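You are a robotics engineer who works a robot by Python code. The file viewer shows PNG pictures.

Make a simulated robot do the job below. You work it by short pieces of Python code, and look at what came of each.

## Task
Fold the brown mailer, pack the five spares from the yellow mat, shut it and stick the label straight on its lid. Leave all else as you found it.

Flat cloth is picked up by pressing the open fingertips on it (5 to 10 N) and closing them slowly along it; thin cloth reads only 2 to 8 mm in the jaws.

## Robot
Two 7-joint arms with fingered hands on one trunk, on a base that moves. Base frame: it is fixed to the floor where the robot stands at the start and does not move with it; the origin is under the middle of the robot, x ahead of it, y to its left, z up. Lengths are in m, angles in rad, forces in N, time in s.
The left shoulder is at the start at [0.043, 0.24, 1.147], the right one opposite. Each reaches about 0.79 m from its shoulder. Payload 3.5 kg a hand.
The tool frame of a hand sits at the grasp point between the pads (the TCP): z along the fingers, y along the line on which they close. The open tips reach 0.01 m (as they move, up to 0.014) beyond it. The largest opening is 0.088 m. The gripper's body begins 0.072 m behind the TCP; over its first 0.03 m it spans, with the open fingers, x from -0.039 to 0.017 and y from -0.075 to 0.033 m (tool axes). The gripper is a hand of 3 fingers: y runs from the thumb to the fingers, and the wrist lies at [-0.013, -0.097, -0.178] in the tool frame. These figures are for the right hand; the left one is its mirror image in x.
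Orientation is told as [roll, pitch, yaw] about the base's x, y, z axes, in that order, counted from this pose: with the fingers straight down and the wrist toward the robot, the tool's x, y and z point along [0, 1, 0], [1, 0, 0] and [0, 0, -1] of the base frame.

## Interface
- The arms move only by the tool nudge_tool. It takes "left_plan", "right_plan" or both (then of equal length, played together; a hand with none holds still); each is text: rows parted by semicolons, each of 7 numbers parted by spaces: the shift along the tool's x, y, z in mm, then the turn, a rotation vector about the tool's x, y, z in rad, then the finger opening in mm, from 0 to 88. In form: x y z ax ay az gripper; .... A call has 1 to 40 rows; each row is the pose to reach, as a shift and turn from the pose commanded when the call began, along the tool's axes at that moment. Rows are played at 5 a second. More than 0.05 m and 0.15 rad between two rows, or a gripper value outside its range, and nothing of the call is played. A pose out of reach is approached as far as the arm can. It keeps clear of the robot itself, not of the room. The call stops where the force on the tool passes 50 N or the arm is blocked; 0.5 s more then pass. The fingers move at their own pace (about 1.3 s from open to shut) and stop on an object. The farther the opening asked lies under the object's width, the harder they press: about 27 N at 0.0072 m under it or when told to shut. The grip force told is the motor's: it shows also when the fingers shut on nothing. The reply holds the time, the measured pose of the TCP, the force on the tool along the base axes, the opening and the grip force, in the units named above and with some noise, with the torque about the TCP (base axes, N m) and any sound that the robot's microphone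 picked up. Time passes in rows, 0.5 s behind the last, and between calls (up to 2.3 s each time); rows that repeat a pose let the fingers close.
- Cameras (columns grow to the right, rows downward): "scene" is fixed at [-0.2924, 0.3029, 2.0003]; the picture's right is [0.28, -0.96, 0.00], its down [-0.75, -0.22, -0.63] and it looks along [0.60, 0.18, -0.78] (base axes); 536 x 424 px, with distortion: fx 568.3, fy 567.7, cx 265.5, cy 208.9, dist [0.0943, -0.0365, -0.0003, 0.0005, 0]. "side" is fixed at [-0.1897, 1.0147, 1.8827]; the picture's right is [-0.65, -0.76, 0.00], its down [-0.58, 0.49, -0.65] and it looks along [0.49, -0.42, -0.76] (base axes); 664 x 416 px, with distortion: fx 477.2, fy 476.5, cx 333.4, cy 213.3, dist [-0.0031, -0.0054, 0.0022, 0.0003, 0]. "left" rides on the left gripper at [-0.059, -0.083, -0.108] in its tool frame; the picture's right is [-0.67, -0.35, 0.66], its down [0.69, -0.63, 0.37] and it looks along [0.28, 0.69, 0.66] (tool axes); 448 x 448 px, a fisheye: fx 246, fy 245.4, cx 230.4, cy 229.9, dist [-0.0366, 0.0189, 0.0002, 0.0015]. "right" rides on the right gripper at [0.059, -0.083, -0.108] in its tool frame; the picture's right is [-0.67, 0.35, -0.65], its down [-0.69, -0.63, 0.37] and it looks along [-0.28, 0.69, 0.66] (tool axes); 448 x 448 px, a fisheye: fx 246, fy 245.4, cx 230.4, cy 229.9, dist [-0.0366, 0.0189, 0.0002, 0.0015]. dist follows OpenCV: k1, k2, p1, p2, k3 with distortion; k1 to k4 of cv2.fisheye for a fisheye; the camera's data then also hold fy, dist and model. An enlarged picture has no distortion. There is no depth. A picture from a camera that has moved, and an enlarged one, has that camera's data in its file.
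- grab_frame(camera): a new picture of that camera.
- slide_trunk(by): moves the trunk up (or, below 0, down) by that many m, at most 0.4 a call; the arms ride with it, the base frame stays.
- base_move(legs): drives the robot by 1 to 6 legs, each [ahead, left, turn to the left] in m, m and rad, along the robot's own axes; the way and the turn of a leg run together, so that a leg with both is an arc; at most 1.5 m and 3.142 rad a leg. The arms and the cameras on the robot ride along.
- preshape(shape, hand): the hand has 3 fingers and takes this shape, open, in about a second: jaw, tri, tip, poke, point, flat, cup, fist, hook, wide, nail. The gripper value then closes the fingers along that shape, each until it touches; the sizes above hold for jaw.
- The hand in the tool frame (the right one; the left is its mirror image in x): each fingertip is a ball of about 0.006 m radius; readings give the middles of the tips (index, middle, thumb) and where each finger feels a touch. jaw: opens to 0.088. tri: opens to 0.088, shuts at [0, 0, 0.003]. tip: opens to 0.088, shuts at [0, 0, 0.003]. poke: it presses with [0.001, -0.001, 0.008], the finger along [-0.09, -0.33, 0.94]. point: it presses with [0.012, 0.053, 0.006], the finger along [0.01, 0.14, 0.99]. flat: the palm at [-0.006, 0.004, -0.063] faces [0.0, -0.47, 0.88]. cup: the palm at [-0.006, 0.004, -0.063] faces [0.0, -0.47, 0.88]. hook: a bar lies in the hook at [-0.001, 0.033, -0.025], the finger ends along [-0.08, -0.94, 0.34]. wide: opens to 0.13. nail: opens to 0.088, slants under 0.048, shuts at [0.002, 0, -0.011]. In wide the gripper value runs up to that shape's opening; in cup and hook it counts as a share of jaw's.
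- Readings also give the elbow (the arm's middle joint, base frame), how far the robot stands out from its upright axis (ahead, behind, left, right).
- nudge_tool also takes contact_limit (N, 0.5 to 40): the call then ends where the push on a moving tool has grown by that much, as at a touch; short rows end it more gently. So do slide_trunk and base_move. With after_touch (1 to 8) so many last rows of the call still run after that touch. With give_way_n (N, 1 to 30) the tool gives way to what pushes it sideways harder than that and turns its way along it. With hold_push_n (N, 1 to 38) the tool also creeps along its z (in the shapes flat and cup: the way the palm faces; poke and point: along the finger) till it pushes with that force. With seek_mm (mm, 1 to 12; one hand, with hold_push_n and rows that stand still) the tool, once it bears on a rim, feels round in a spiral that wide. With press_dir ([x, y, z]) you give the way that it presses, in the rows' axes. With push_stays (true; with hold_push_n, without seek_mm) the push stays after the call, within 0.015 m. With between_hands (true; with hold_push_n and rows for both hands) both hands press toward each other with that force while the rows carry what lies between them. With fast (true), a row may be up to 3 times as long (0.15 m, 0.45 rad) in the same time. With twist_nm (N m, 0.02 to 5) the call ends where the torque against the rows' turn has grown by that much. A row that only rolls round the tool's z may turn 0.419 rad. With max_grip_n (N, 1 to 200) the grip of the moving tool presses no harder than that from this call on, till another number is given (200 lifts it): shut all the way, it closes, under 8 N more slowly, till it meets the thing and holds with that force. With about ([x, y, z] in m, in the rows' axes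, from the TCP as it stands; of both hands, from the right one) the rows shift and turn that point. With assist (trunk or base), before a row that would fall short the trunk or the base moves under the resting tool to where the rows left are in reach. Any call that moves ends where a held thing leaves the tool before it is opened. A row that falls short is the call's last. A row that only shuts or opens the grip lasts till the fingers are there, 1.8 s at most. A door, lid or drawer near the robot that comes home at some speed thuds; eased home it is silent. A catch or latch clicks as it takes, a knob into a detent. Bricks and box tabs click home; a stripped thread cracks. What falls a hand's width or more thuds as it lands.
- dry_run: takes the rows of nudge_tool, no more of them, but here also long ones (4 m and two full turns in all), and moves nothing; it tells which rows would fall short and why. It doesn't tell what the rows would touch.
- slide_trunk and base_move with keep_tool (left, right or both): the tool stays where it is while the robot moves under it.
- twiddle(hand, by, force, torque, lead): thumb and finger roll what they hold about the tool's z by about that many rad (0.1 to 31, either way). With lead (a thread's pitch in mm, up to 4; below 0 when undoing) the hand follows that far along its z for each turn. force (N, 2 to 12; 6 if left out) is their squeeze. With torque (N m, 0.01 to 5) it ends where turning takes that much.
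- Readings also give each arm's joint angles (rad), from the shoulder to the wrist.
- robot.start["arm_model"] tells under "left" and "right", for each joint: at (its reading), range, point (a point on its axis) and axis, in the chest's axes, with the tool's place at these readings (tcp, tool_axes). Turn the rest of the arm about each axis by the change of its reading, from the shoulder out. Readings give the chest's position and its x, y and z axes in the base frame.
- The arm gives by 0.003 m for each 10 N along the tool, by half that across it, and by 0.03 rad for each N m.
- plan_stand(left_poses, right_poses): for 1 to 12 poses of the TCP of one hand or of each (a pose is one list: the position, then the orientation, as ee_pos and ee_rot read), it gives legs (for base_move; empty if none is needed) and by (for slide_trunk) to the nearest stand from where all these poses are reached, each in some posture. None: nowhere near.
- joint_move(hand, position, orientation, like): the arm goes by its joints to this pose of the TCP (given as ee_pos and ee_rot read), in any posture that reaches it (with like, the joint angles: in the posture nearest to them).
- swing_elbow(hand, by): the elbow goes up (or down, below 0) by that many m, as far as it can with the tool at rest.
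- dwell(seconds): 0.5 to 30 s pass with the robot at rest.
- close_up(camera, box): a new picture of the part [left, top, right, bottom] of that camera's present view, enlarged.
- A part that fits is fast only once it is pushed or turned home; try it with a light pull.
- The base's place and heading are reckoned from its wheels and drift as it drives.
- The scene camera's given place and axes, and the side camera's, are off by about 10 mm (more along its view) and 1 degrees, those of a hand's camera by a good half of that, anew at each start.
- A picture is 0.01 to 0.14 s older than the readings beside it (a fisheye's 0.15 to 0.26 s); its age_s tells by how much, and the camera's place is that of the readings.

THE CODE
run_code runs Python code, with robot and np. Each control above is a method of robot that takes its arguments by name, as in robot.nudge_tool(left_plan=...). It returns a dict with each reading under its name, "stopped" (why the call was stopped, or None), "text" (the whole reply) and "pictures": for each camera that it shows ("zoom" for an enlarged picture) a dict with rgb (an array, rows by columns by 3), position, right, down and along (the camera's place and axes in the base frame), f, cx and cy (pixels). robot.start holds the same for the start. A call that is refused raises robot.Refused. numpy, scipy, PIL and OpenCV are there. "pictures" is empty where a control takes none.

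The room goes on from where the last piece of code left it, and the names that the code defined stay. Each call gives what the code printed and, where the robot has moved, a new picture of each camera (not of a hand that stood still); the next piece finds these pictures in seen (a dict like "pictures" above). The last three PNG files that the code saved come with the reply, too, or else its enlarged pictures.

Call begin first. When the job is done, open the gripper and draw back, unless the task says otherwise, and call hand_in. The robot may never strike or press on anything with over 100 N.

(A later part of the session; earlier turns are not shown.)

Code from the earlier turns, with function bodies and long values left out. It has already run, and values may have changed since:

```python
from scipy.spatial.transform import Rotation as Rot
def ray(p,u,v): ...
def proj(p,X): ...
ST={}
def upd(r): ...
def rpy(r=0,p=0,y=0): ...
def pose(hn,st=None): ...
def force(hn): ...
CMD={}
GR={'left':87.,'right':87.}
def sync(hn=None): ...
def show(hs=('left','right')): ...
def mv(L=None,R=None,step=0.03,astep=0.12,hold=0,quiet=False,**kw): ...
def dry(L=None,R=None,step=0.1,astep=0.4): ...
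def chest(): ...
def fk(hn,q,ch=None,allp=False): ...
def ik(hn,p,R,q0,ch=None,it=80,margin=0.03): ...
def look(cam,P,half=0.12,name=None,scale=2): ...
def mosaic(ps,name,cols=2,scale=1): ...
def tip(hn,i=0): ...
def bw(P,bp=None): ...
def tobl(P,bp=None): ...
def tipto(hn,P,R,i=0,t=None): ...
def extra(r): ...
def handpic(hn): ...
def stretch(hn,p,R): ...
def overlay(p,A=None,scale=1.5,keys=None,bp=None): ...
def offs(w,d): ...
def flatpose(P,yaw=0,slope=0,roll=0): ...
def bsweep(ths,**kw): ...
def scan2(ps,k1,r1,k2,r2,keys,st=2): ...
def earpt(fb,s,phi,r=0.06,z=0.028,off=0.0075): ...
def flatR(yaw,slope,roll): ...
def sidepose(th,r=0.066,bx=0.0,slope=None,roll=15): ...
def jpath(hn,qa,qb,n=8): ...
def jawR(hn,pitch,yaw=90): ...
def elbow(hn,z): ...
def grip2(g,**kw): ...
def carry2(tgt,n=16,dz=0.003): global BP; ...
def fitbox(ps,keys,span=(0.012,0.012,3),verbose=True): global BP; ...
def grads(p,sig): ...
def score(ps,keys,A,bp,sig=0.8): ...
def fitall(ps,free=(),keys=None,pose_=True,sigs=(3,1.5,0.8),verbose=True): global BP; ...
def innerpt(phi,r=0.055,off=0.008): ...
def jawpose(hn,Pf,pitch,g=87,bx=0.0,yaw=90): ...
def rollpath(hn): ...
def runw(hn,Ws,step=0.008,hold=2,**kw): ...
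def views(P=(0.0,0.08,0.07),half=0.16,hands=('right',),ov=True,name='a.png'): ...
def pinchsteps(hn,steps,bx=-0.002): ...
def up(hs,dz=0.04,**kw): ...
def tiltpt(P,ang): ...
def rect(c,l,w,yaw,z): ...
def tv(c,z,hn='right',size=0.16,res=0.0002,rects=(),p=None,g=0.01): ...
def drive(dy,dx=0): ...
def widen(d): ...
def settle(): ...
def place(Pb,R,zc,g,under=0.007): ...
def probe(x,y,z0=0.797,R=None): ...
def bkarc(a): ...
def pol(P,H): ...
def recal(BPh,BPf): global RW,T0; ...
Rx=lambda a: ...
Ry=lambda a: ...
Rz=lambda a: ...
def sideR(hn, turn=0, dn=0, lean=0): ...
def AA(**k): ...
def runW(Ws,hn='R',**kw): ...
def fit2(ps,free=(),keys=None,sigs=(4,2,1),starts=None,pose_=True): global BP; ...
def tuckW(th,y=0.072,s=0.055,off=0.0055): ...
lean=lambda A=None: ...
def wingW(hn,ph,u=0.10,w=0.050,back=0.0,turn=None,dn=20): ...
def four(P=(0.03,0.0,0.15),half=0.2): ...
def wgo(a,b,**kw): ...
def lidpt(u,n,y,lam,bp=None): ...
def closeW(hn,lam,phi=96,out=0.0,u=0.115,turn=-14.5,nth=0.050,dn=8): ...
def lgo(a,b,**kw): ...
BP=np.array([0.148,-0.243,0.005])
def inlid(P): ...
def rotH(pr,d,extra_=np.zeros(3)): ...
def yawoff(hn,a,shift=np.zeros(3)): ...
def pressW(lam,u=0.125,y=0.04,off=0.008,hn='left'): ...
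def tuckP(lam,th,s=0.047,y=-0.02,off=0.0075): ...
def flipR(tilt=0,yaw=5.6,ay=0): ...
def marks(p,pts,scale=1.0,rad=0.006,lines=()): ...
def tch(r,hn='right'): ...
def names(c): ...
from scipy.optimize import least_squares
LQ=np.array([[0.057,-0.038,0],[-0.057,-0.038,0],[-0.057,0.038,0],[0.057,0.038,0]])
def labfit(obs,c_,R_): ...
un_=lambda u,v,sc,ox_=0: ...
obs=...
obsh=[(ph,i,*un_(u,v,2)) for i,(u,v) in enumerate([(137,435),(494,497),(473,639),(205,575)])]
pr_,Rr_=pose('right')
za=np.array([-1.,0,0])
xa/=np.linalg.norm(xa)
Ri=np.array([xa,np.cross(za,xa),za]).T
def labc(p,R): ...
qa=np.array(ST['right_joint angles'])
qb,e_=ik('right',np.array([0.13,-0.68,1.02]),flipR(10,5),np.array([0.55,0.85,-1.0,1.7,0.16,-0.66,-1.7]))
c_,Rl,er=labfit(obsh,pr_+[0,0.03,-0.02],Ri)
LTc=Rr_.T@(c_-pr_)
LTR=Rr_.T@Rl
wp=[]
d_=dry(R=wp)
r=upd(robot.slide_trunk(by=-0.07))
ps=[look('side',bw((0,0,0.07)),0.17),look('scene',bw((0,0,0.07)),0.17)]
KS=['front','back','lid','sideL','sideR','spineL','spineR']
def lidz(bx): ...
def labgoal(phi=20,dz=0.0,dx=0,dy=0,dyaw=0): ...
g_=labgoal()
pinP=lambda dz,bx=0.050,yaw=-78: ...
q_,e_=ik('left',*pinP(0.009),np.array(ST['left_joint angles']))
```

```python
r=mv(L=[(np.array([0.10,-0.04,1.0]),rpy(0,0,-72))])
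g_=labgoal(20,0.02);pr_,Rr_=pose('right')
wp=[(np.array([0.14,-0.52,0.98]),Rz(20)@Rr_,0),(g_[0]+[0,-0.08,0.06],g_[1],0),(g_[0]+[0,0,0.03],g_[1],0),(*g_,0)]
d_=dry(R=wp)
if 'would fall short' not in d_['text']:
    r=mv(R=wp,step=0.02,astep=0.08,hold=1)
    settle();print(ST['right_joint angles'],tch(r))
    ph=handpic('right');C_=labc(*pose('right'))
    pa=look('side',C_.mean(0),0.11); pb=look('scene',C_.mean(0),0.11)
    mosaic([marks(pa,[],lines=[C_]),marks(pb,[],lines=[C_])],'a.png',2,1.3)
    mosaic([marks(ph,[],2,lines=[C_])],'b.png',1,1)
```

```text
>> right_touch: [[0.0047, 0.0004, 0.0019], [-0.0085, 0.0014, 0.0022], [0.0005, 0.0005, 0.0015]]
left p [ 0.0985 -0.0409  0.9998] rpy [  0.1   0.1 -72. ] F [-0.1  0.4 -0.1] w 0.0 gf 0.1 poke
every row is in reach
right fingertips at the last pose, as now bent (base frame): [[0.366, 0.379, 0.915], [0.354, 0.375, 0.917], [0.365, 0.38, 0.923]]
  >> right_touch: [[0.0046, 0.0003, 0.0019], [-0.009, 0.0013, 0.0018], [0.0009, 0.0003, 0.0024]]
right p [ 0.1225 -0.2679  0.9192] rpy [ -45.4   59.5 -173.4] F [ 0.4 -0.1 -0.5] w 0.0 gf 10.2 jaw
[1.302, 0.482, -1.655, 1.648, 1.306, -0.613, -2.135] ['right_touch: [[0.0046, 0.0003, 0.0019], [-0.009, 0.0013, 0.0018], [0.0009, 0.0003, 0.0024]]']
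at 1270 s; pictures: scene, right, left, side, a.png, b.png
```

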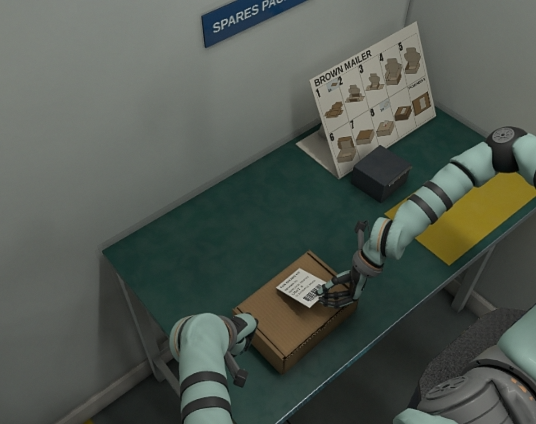

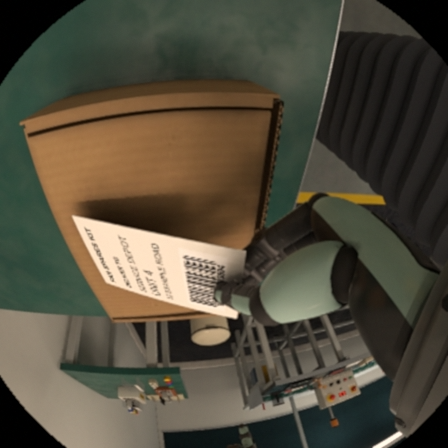

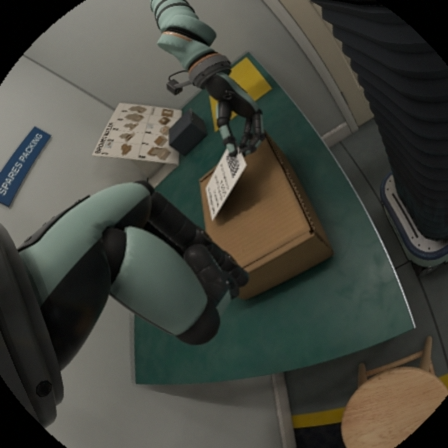

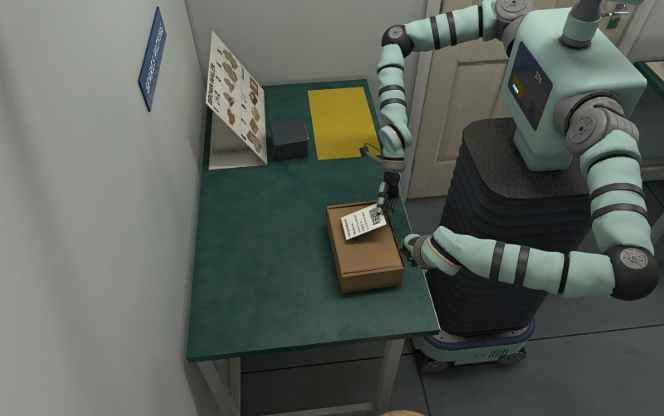

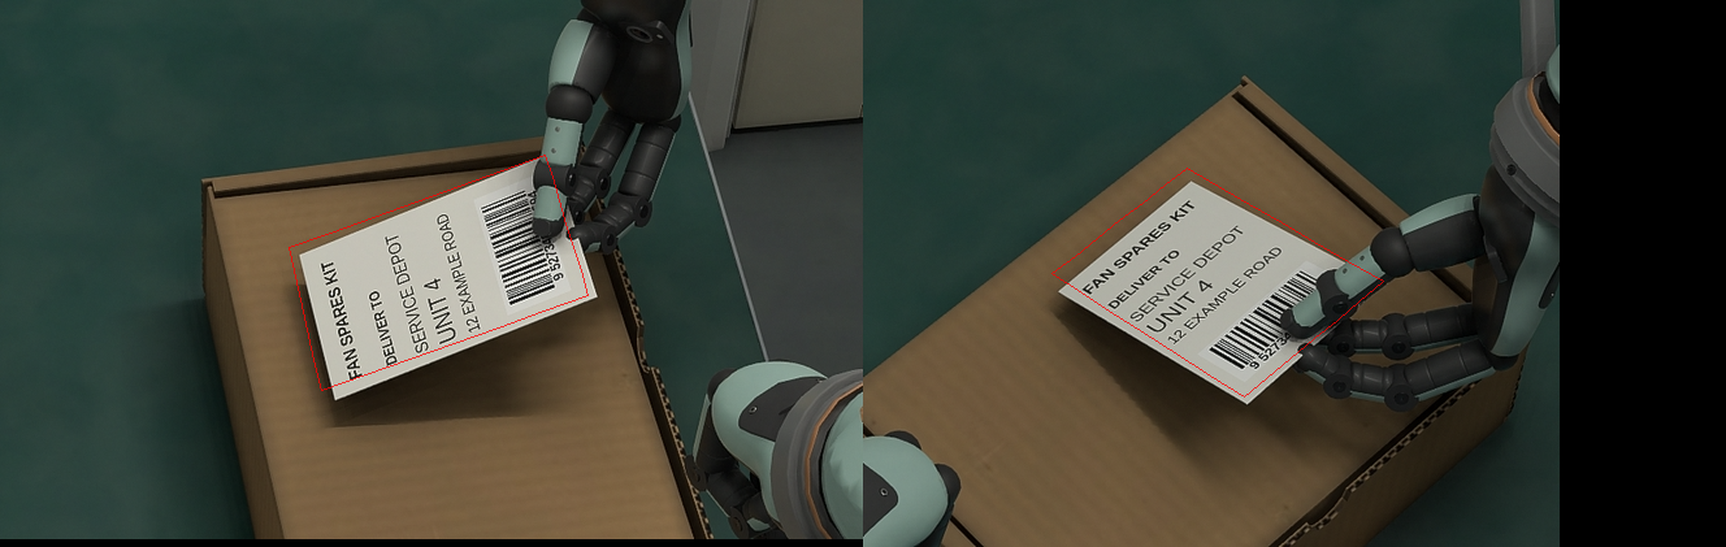

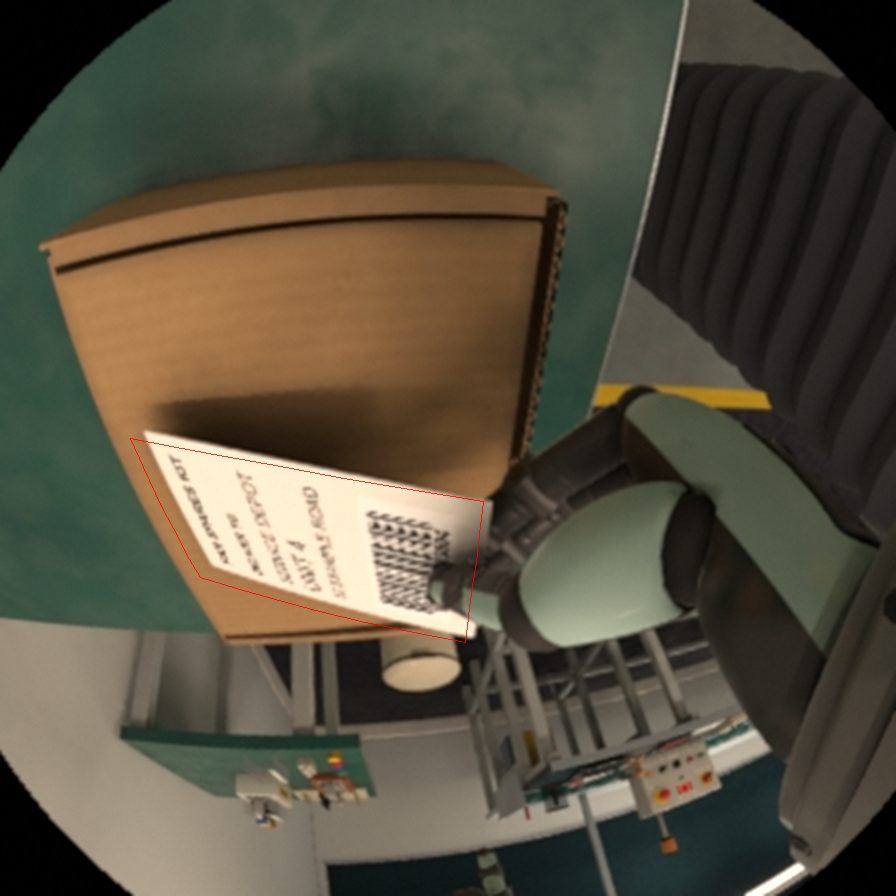

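```python
from scipy.ndimage import map_coordinates
def labedge(pics,c_,Rl,rad=(9,4,3)):
    for rd in rad:
        pts=[]
        C_=c_+LQ@Rl.T
        for p in pics:
            im=p['rgb'].astype(float).min(2);cc=proj(p,c_)[0]
            for i in range(4):
                a_,b_=C_[i],C_[(i+1)%4];ua,ub=proj(p,a_)[0],proj(p,b_)[0];tn=(ub-ua)/np.linalg.norm(ub-ua);nn=np.array([tn[1],-tn[0]])
                if nn@(ua-cc)<0: nn=-nn
                for t_ in np.linspace(0.06,0.94,24):
                    u0=proj(p,a_*(1-t_)+b_*t_)[0];ss=np.arange(-rd-2,rd+2.01,0.25);U=u0+ss[:,None]*nn
                    v=map_coordinates(im,[U[:,1],U[:,0]],order=1,mode='nearest')
                    gr=v[:-16]-v[16:];lo=v[16:];hi=v[:-16]
                    ok=(hi>130)&(lo<90)
                    if not ok.any(): continue
                    j=np.where(ok)[0];j=j[j>=j[-1]-16];j=j[np.argmax(gr[j])]
                    mid=(hi[j]+lo[j])/2;seg=v[j:j+17];k=np.argmax(seg<mid);s0=ss[j+k-1]+0.25*(seg[k-1]-mid)/max(seg[k-1]-seg[k],1e-6)
                    pts.append((i,*ray(p,*(u0+s0*nn))))
        I=np.array([q[0] for q in pts]);O=np.array([q[1] for q in pts]);D=np.array([q[2] for q in pts])
        def res_(x):
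            C=x[:3]+LQ@(Rot.from_rotvec(x[3:]).as_matrix()@Rl).T;E=C[(I+1)%4]-C[I];N=np.cross(E,D);N/=np.linalg.norm(N,axis=1)[:,None]
            return ((C[I]-O)*N).sum(1)*1000
        so=least_squares(res_,np.r_[c_,0,0,0],x_scale=[0.001]*3+[0.02]*3,loss='cauchy',f_scale=0.4)
        c_,Rl=so.x[:3],Rot.from_rotvec(so.x[3:]).as_matrix()@Rl
    return c_,Rl,len(pts),np.median(np.abs(so.fun))
def labrep(c_,Rl):
    C_=c_+LQ@Rl.T;e=Rot.from_matrix(Rz(-np.degrees(BP[2]))@Rl).as_euler('xyz',degrees=True)
    print('centre',tobl(c_).round(4),'roll,tilt,yaw vs box',e.round(2));print([np.r_[tobl(q)[:2],q[2]-lidz(tobl(q)[0])].round(4).tolist() for q in C_])
obs=[(pa,i,*un_(u,v,1.3)) for i,u,v in[(0,299,255),(3,334,400),(2,597,295)]]+[(pb,i,*un_(u,v,1.3,863)) for i,u,v in[(0,1191,181),(3,1058,291),(2,1248,404)]]
pr_,Rr_=pose('right')
c_,Rl,er=labfit(obs,pr_+Rr_@LTc,Rr_@LTR);print(er);labrep(c_,Rl)
c_,Rl,n_,er=labedge([pa,pb],c_,Rl,(4,3));print(n_,er);labrep(c_,Rl)
C_=c_+LQ@Rl.T
mosaic([marks(pa,[],lines=[C_]),marks(pb,[],lines=[C_])],'a.png',2,1.3)
```

```text
0.24916023657839403
centre [-0.0001 -0.0192  0.119 ] roll,tilt,yaw vs box [-1.54 23.03  0.06]
[[0.0528, -0.0572, 0.0172], [-0.0521, -0.0573, 0.0657], [-0.053, 0.0187, 0.0639], [0.0519, 0.0188, 0.0154]]
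160 0.03887906281914433
centre [-0.     -0.0188  0.1193] roll,tilt,yaw vs box [-2.02 23.09 -0.11]
[[0.0529, -0.0569, 0.0177], [-0.052, -0.0567, 0.0663], [-0.0529, 0.0192, 0.0639], [0.0519, 0.019, 0.0153]]
at 1270 s; pictures: a.png
```

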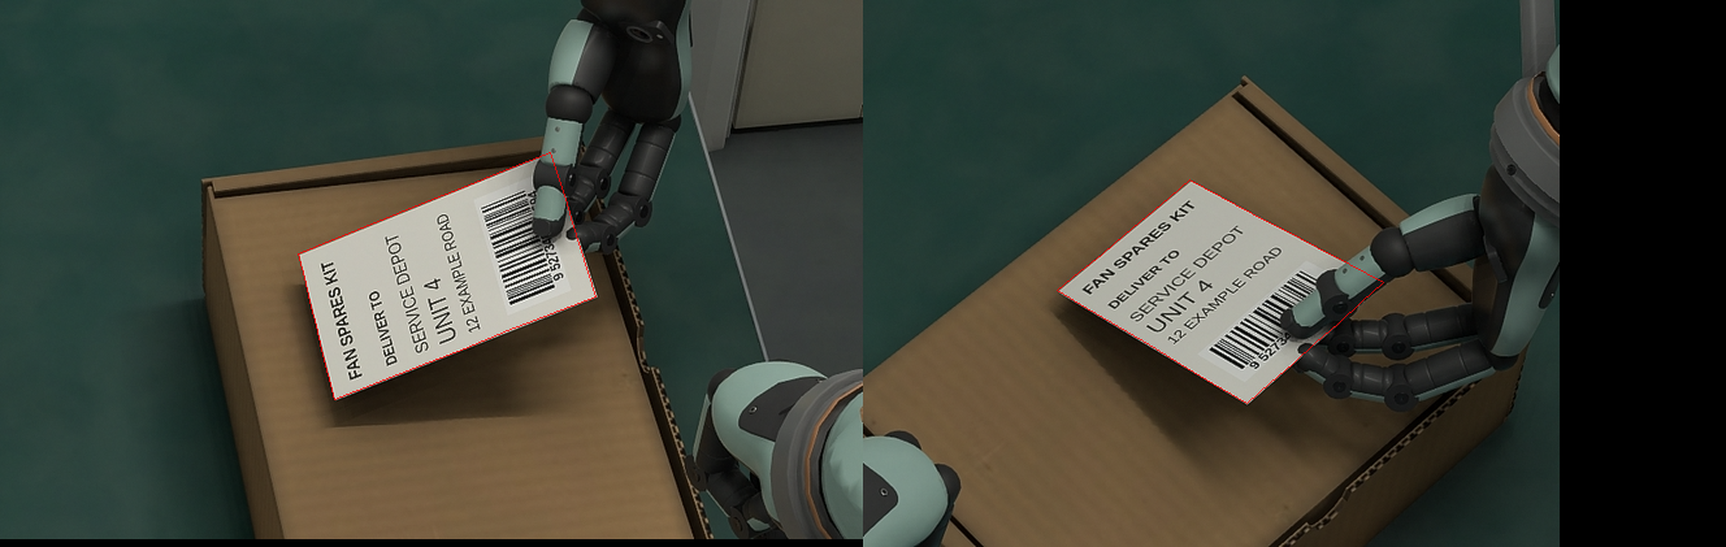

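```python
def labupd(rad=(9,4,3)):
    global LTc,LTR,pa,pb,c_,Rl
    pr_,Rr_=pose('right');c_=pr_+Rr_@LTc;Rl=Rr_@LTR
    pa=look('side',c_,0.11); pb=look('scene',c_,0.11)
    c_,Rl,n_,er=labedge([pa,pb],c_,Rl,rad);print(n_,round(er,3));labrep(c_,Rl)
    LTc=Rr_.T@(c_-pr_);LTR=Rr_.T@Rl;C_=c_+LQ@Rl.T
    mosaic([marks(pa,[tip('left',0)],lines=[C_]),marks(pb,[tip('left',0)],lines=[C_])],'a.png',2,1.3)
LTc=Rr_.T@(c_-pr_);LTR=Rr_.T@Rl
r=mv(R=[(*labgoal(18.5,0.010,dx=0.001),0),(*labgoal(18.5,0.003,dx=0.001),0)],step=0.004,astep=0.03,hold=2,contact_limit=3)
labupd()
```

```text
>> right_touch: [[0.0036, 0.0, 0.0016], [-0.0098, 0.001, 0.0033], [0.0009, -0.001, 0.002]]
right p [ 0.1242 -0.2699  0.8983] rpy [ -49.2   64.2 -177.4] F [-1.1 -0.4 -0.7] w 0.0 gf 10.1 jaw
161 0.037
centre [ 0.0041 -0.0205  0.1026] roll,tilt,yaw vs box [ 0.36 19.27 -0.11]
[[0.0578, -0.0586, 0.0029], [-0.0498, -0.0584, 0.0446], [-0.0495, 0.0176, 0.045], [0.0581, 0.0174, 0.0034]]
at 1272 s; pictures: scene, right, side, a.png
```

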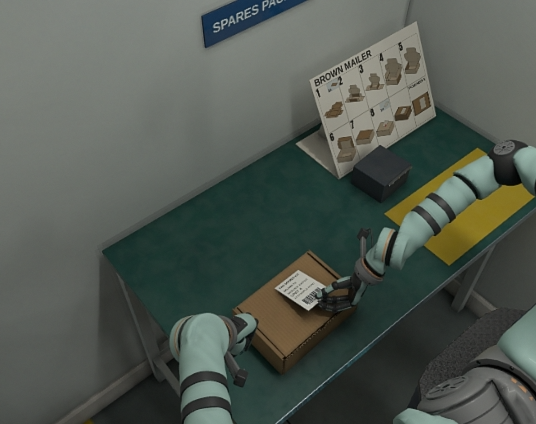

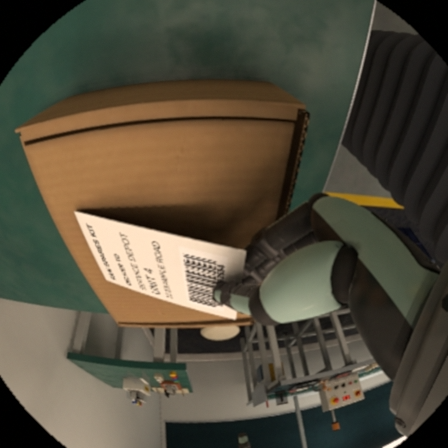

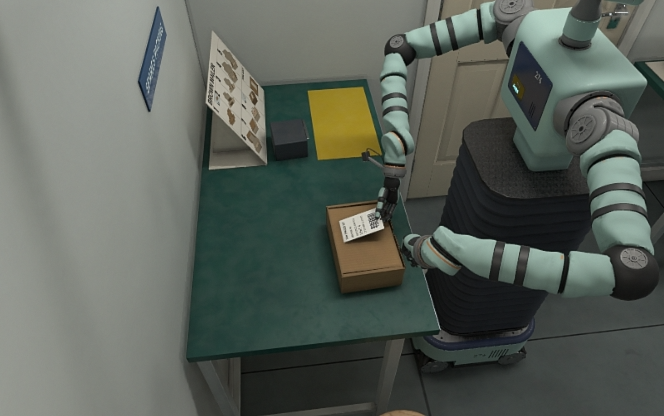

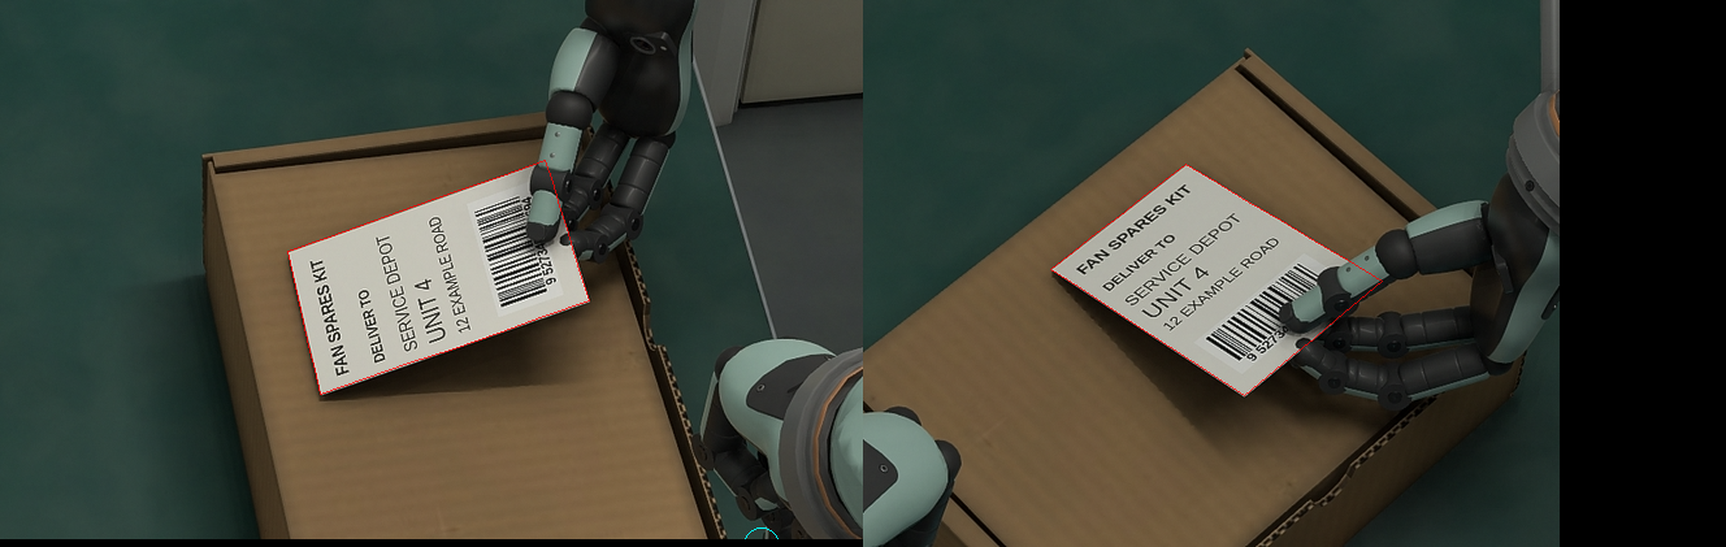

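```python
pc_,Rc_=CMD['right'][0].copy(),CMD['right'][1].copy()
r=mv(R=[(pc_+[-0.0005,0,-0.0055],Rc_,0)],step=0.002,hold=1,contact_limit=3)
wp=[(pinP(0.10)[0]+[0,0.08,0],pinP(0)[1]),pinP(0.06,0.052),pinP(0.022,0.052)]
r=mv(L=wp,step=0.02,hold=1,contact_limit=4)
settle()
labupd()
print(tobl(tip('left',0)),force('right'))
mosaic([handpic('left')['rgb'],handpic('right')['rgb']],'b.png',2,1.6)
```

```text
>> right_touch: [[0.004, -0.0007, 0.0021], [-0.0091, 0.001, 0.0023], [0.0014, -0.0013, 0.0027]]
right p [ 0.124  -0.2676  0.8929] rpy [ -49.2   64.2 -177.3] F [-0.   0.7 -0.1] w 0.0 gf 9.8 jaw
  >> right_touch: [[0.0044, -0.0013, 0.0032], [-0.0093, 0.0006, 0.0035], [0.0012, -0.0012, 0.0029]]
left p [ 0.2147 -0.2587  0.884 ] rpy [ -0.1   0.3 -78.3] F [-0.5  0.5 -0.6] w 0.0 gf 0.0 poke
83 0.039
centre [ 0.0041 -0.0191  0.0984] roll,tilt,yaw vs box [ 0.62 17.6   0.78]
[[0.0588, -0.0564, 0.0002], [-0.0498, -0.0579, 0.0387], [-0.0506, 0.0181, 0.0395], [0.0581, 0.0196, 0.001]]
[ 0.0485 -0.0197  0.1021] [-0.7256  0.3515  0.7   ]
at 1286 s; pictures: scene, right, left, side, a.png, b.png
```

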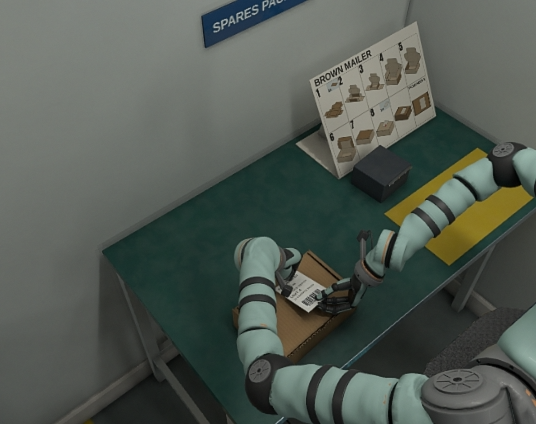

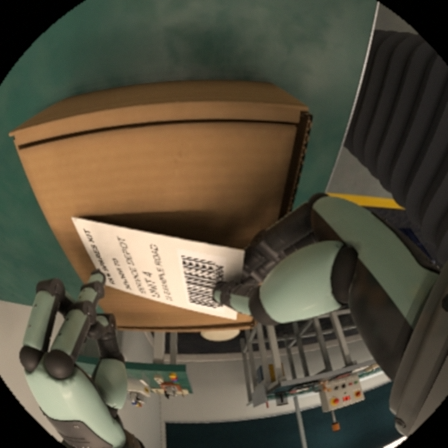

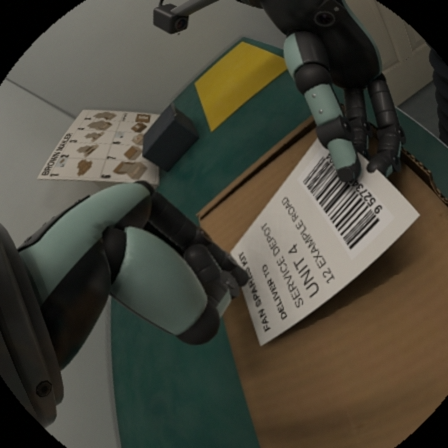

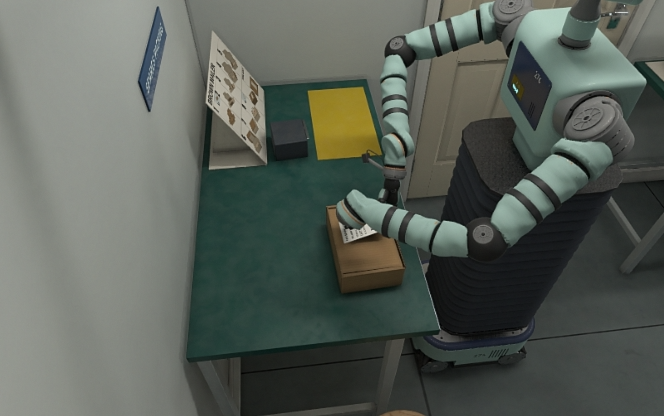

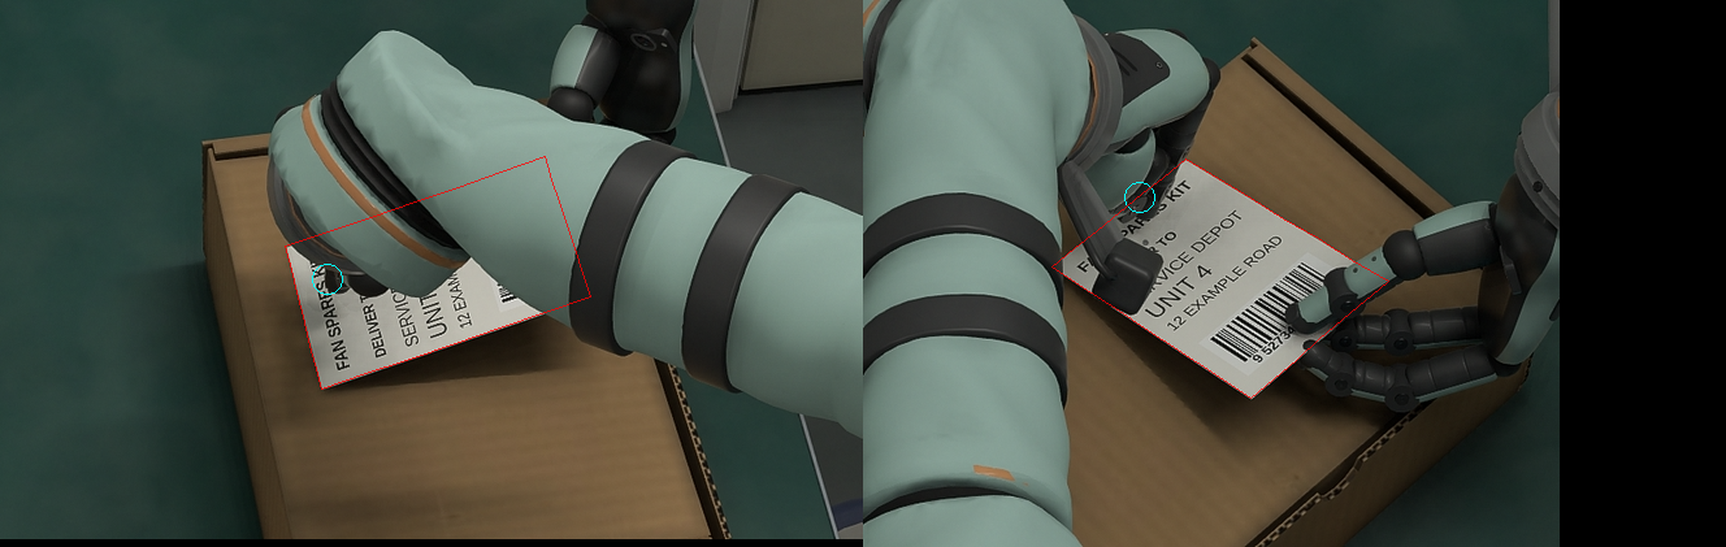

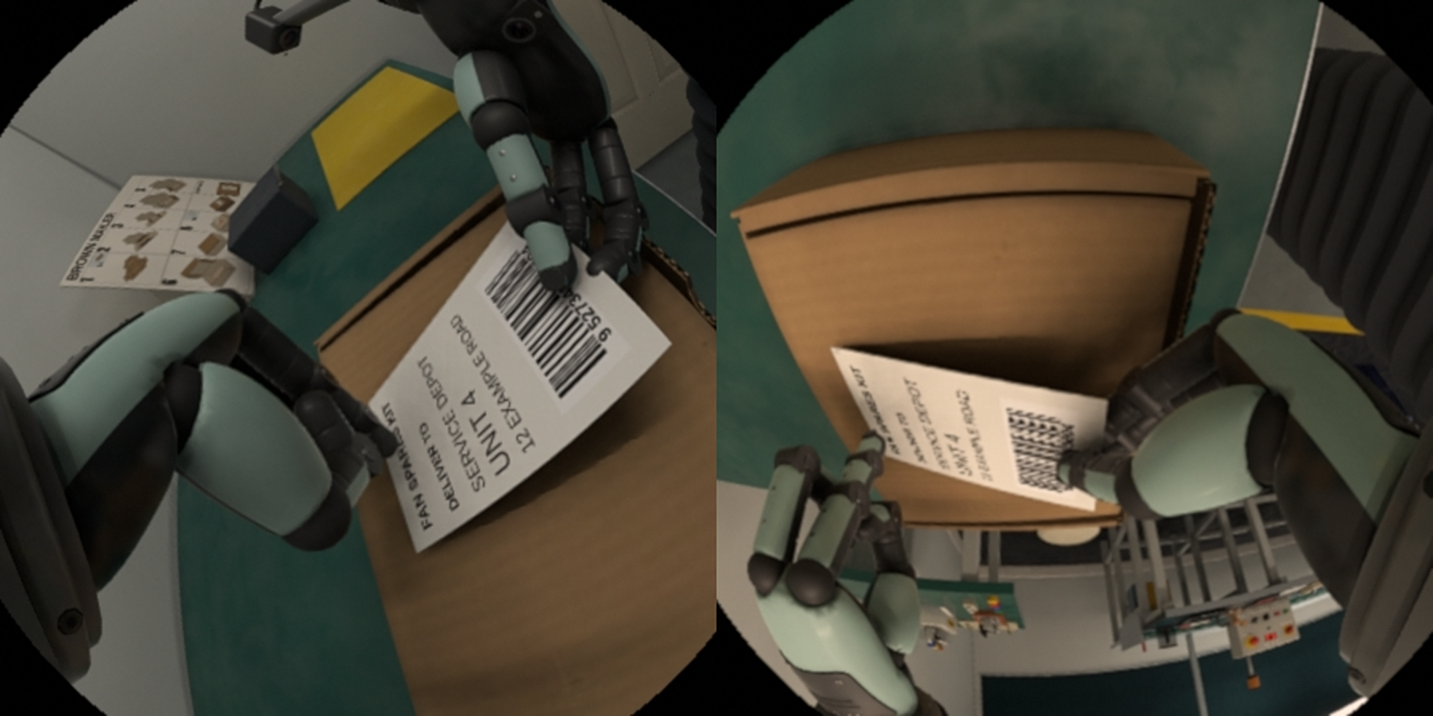

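```python
r=mv(L=[pinP(0.017,0.054),pinP(0.008,0.054)],step=0.001,contact_limit=1.8)
print(tobl(tip('left',0)),r['stopped'])
r=upd(robot.nudge_tool(left_plan=';'.join(['0 0 0 0 0 0 0']*8),hold_push_n=2.5,push_stays=True,press_dir=[0,0,1]));extra(r);sync('left')
print(r['stopped'],force('left'),force('right'),tobl(tip('left',0)))
labupd((5,3))
mosaic([handpic('left')['rgb'],handpic('right')['rgb']],'b.png',2,1.6)
```

```text
>> right_touch: [[0.0038, -0.0008, 0.0027], [-0.009, 0.0005, 0.0029], [0.0007, -0.0006, 0.003]] | stopped in row 16 (left hand): the force on the tool changed by as much as was asked; the commanded pose now lies on the row's line, as far along as the tool got
left p [ 0.2221 -0.2601  0.8728] rpy [  0.2  -0.1 -77.7] F [-0.2 -0.4  0.4] w 0.0 gf 0.1 poke
[ 0.0547 -0.02    0.0907] stopped in row 16 (left hand): the force on the tool changed by as much as was asked; the commanded pose now lies on the row's line, as far along as the tool got
  >> left_touch: [[-0.0037, 0.0032, 0.0088], -, -] | right_touch: [[0.0048, -0.0011, 0.003], [-0.009, 0.001, 0.0029], [0.0015, -0.0008, 0.003]]
None [1.1856 0.5696 3.4   ] [ 0.0745 -1.5246  0.3   ] [ 0.0557 -0.0217  0.09  ]
75 0.028
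centre [ 0.0038 -0.0192  0.0983] roll,tilt,yaw vs box [-0.24 17.96  0.91]
[[0.0586, -0.0563, 0.0002], [-0.0498, -0.0581, 0.0394], [-0.0511, 0.0179, 0.0392], [0.0573, 0.0196, -0.0]]
at 1292 s; pictures: scene, left, side, a.png, b.png
```

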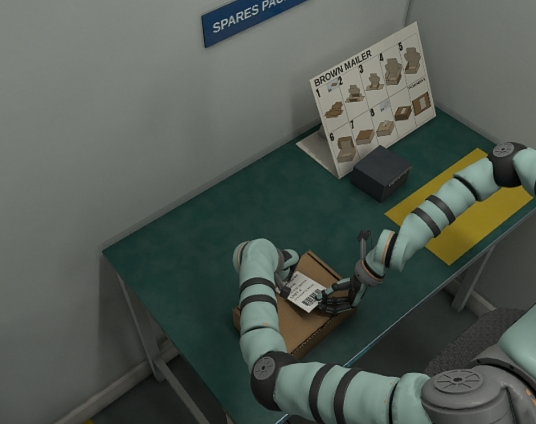

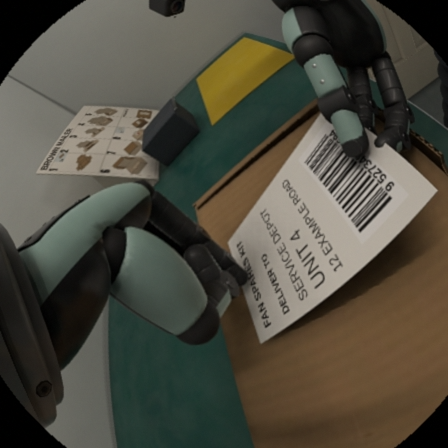

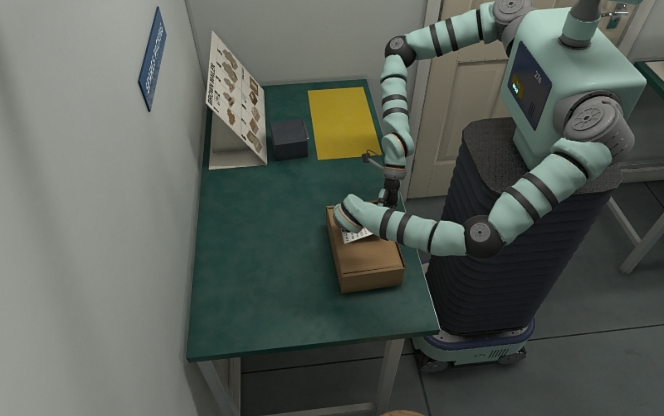

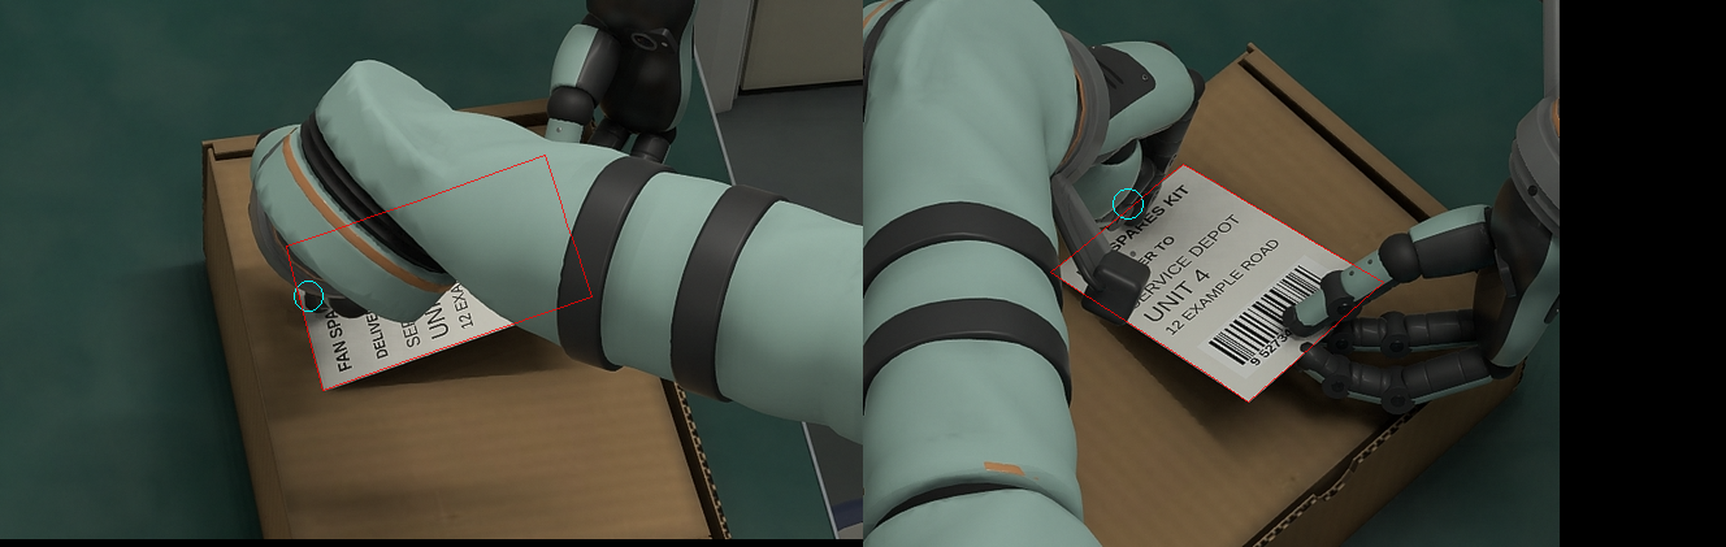

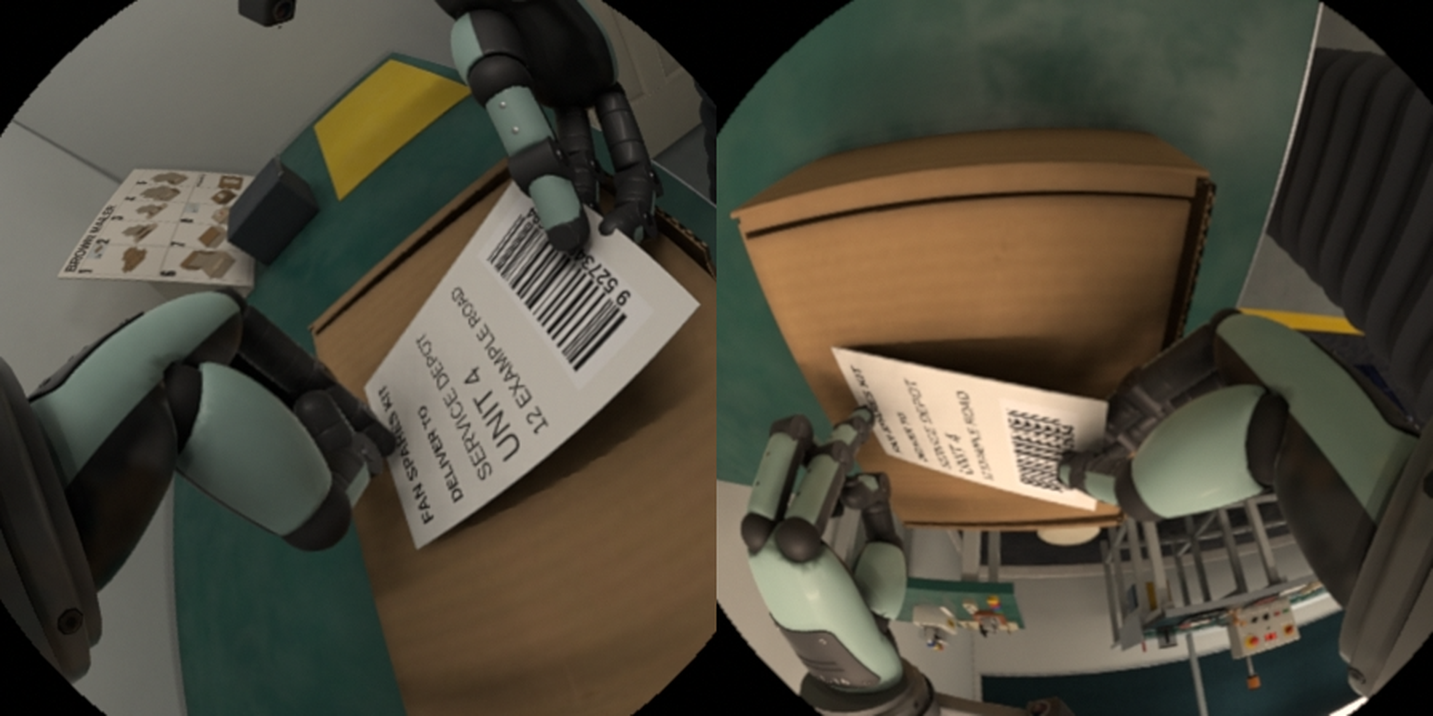

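```python
pc_,Rc_=CMD['right'][0].copy(),CMD['right'][1].copy()
r=mv(R=[(pc_+[0,0.0014,0],Rz(-0.7)@Rc_,0)],step=0.002,hold=2)
print(force('left'))
labupd((5,3))
r=upd(robot.nudge_tool(right_plan='0 0 0 0 0 0 9'));GR['right']=9;extra(r)
print(ST['right_gripper_width'],force('left'),force('right'))
settle()
labupd((7,4,3))
mosaic([handpic('left')['rgb'],handpic('right')['rgb']],'b.png',2,1.6)
```

```text
>> left_touch: [[-0.0048, 0.0044, 0.0082], -, -] | right_touch: [[0.0038, -0.0006, 0.0035], [-0.0086, 0.0006, 0.0029], [0.0011, -0.0007, 0.0032]]
right p [ 0.124  -0.2659  0.893 ] rpy [ -49.1   64.1 -177.9] F [-0.2  0.1  0.8] w 0.0 gf 10.1 jaw
[0.7165 0.3695 2.7   ]
74 0.03
centre [ 0.0031 -0.0176  0.0994] roll,tilt,yaw vs box [-0.22 18.29 -0.15]
[[0.0572, -0.0558, 0.0011], [-0.0511, -0.0555, 0.0409], [-0.051, 0.0205, 0.0406], [0.0573, 0.0202, 0.0008]]
  >> left_touch: [[-0.004, 0.0047, 0.0089], -, -]
0.0064 [1.7416 0.4656 2.7   ] [ 0.078  0.417 -0.5  ]
76 0.029
centre [ 0.0027 -0.0181  0.0971] roll,tilt,yaw vs box [-0.22 16.29  0.06]
[[0.0574, -0.056, 0.0006], [-0.052, -0.0561, 0.0367], [-0.0521, 0.0199, 0.0364], [0.0573, 0.02, 0.0004]]
at 1295 s; pictures: scene, right, side, a.png, b.png
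```

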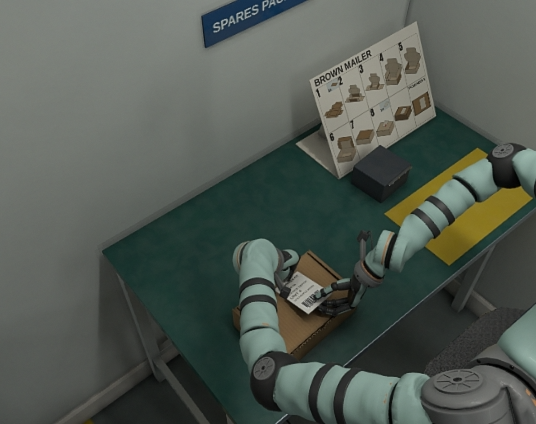

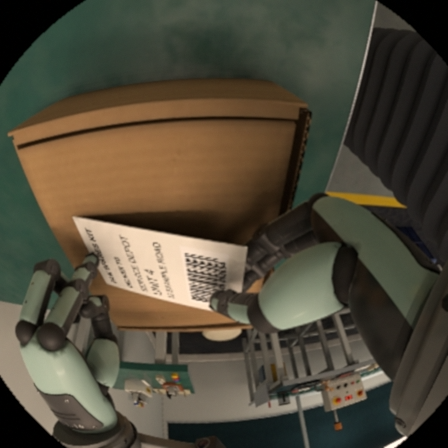

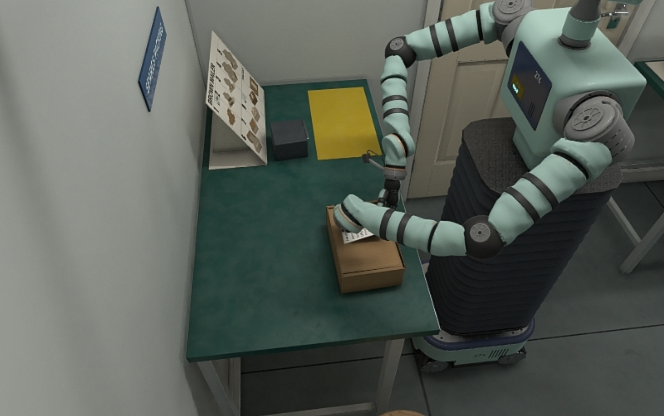

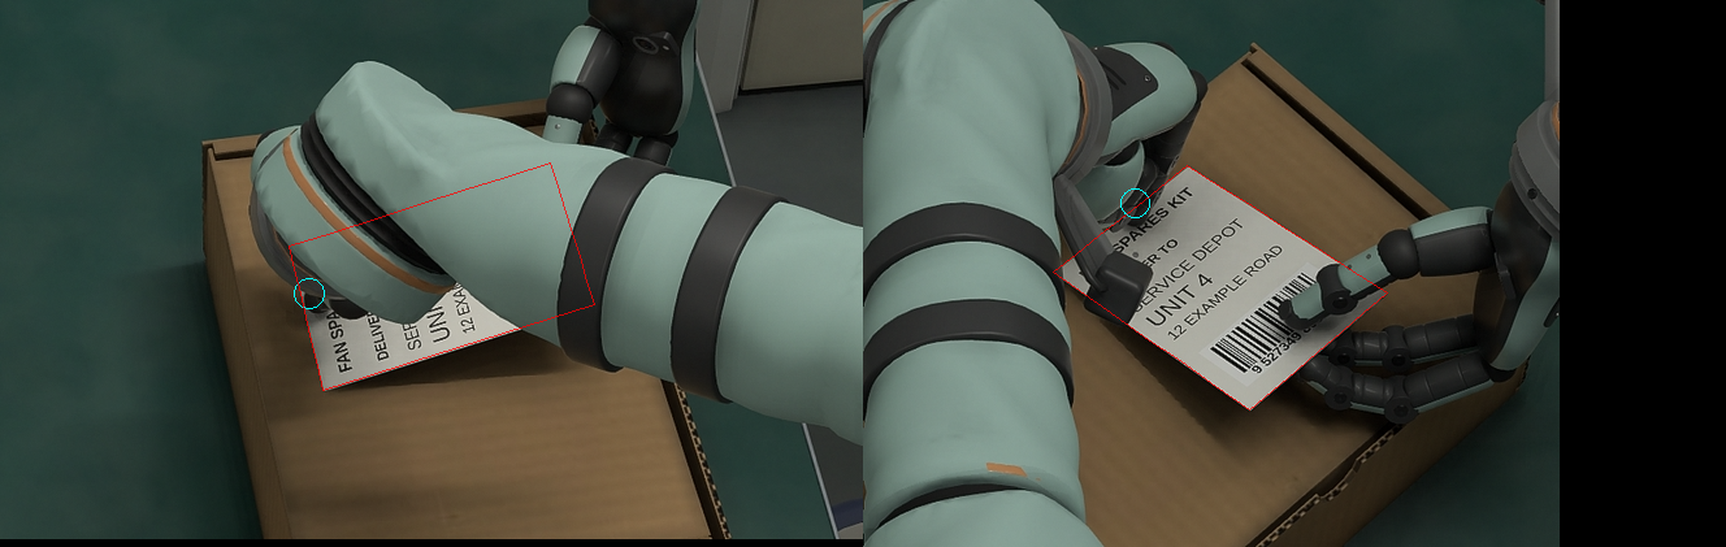

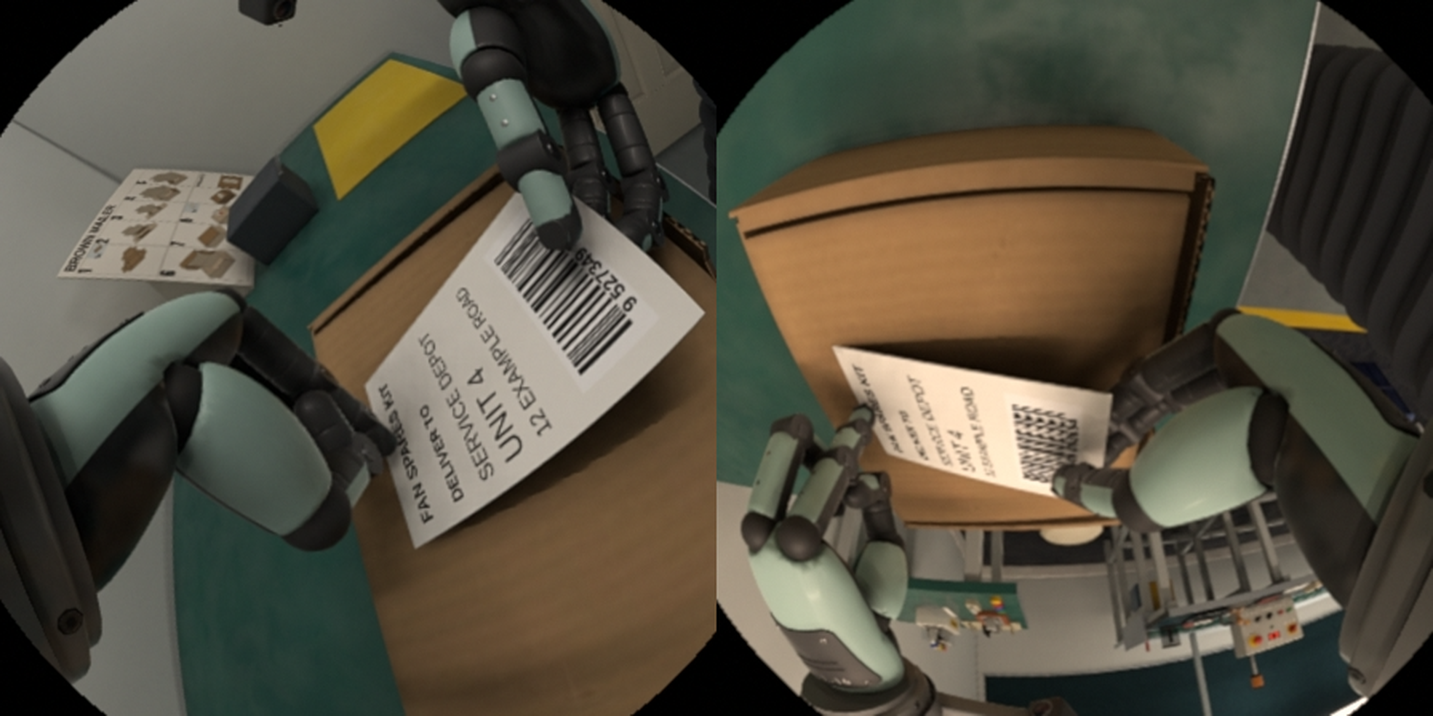

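```python
pc_,Rc_=CMD['right'][0].copy(),CMD['right'][1].copy()
bx_=Rz(np.degrees(BP[2]))@np.array([1.,0,0])
r=mv(R=[(pc_-0.012*bx_,Rc_,9),(pc_-0.024*bx_+[0,0,0.001],Rc_,9),(pc_-0.04*bx_+[0,0,0.003],Rc_,9)],step=0.002,hold=3,contact_limit=3)
settle()
print(force('left'),force('right'),tobl(tip('left',0)))
def labflat(rad=(9,4,3)):
    global pa,pb,c_,Rl
    c_=bw((0,-0.018,0));c_[2]=lidz(0)+0.0005;Rl=Rz(np.degrees(BP[2]))@Ry(-2)
    pa=look('side',c_,0.13); pb=look('scene',c_,0.14)
    c_,Rl,n_,er=labedge([pa,pb],c_,Rl,rad);print(n_,round(er,3));labrep(c_,Rl)
    mosaic([pa['rgb'],pb['rgb']],'a.png',2,1.3)
labflat()
mosaic([handpic('left')['rgb'],handpic('right')['rgb']],'b.png',2,1.6)
```

```text
>> left_touch: [[-0.0038, 0.0029, 0.0088], -, -]
right p [ 0.0844 -0.2694  0.897 ] rpy [ -49.2   64.1 -177.7] F [-0.  -0.1 -0.7] w 0.0084 gf 0.2 jaw
[ 0.5696 -1.1856  2.6   ] [-0.33  -0.226  0.3  ] [ 0.0554 -0.0209  0.0883]
95 0.036
centre [-0.0001 -0.0177  0.0796] roll,tilt,yaw vs box [-0.05 -1.47 -0.  ]
[[0.0569, -0.0557, 0.0005], [-0.0571, -0.0557, 0.0018], [-0.0571, 0.0203, 0.0018], [0.0569, 0.0203, 0.0004]]
at 1301 s; pictures: scene, right, side, a.png, b.png
```

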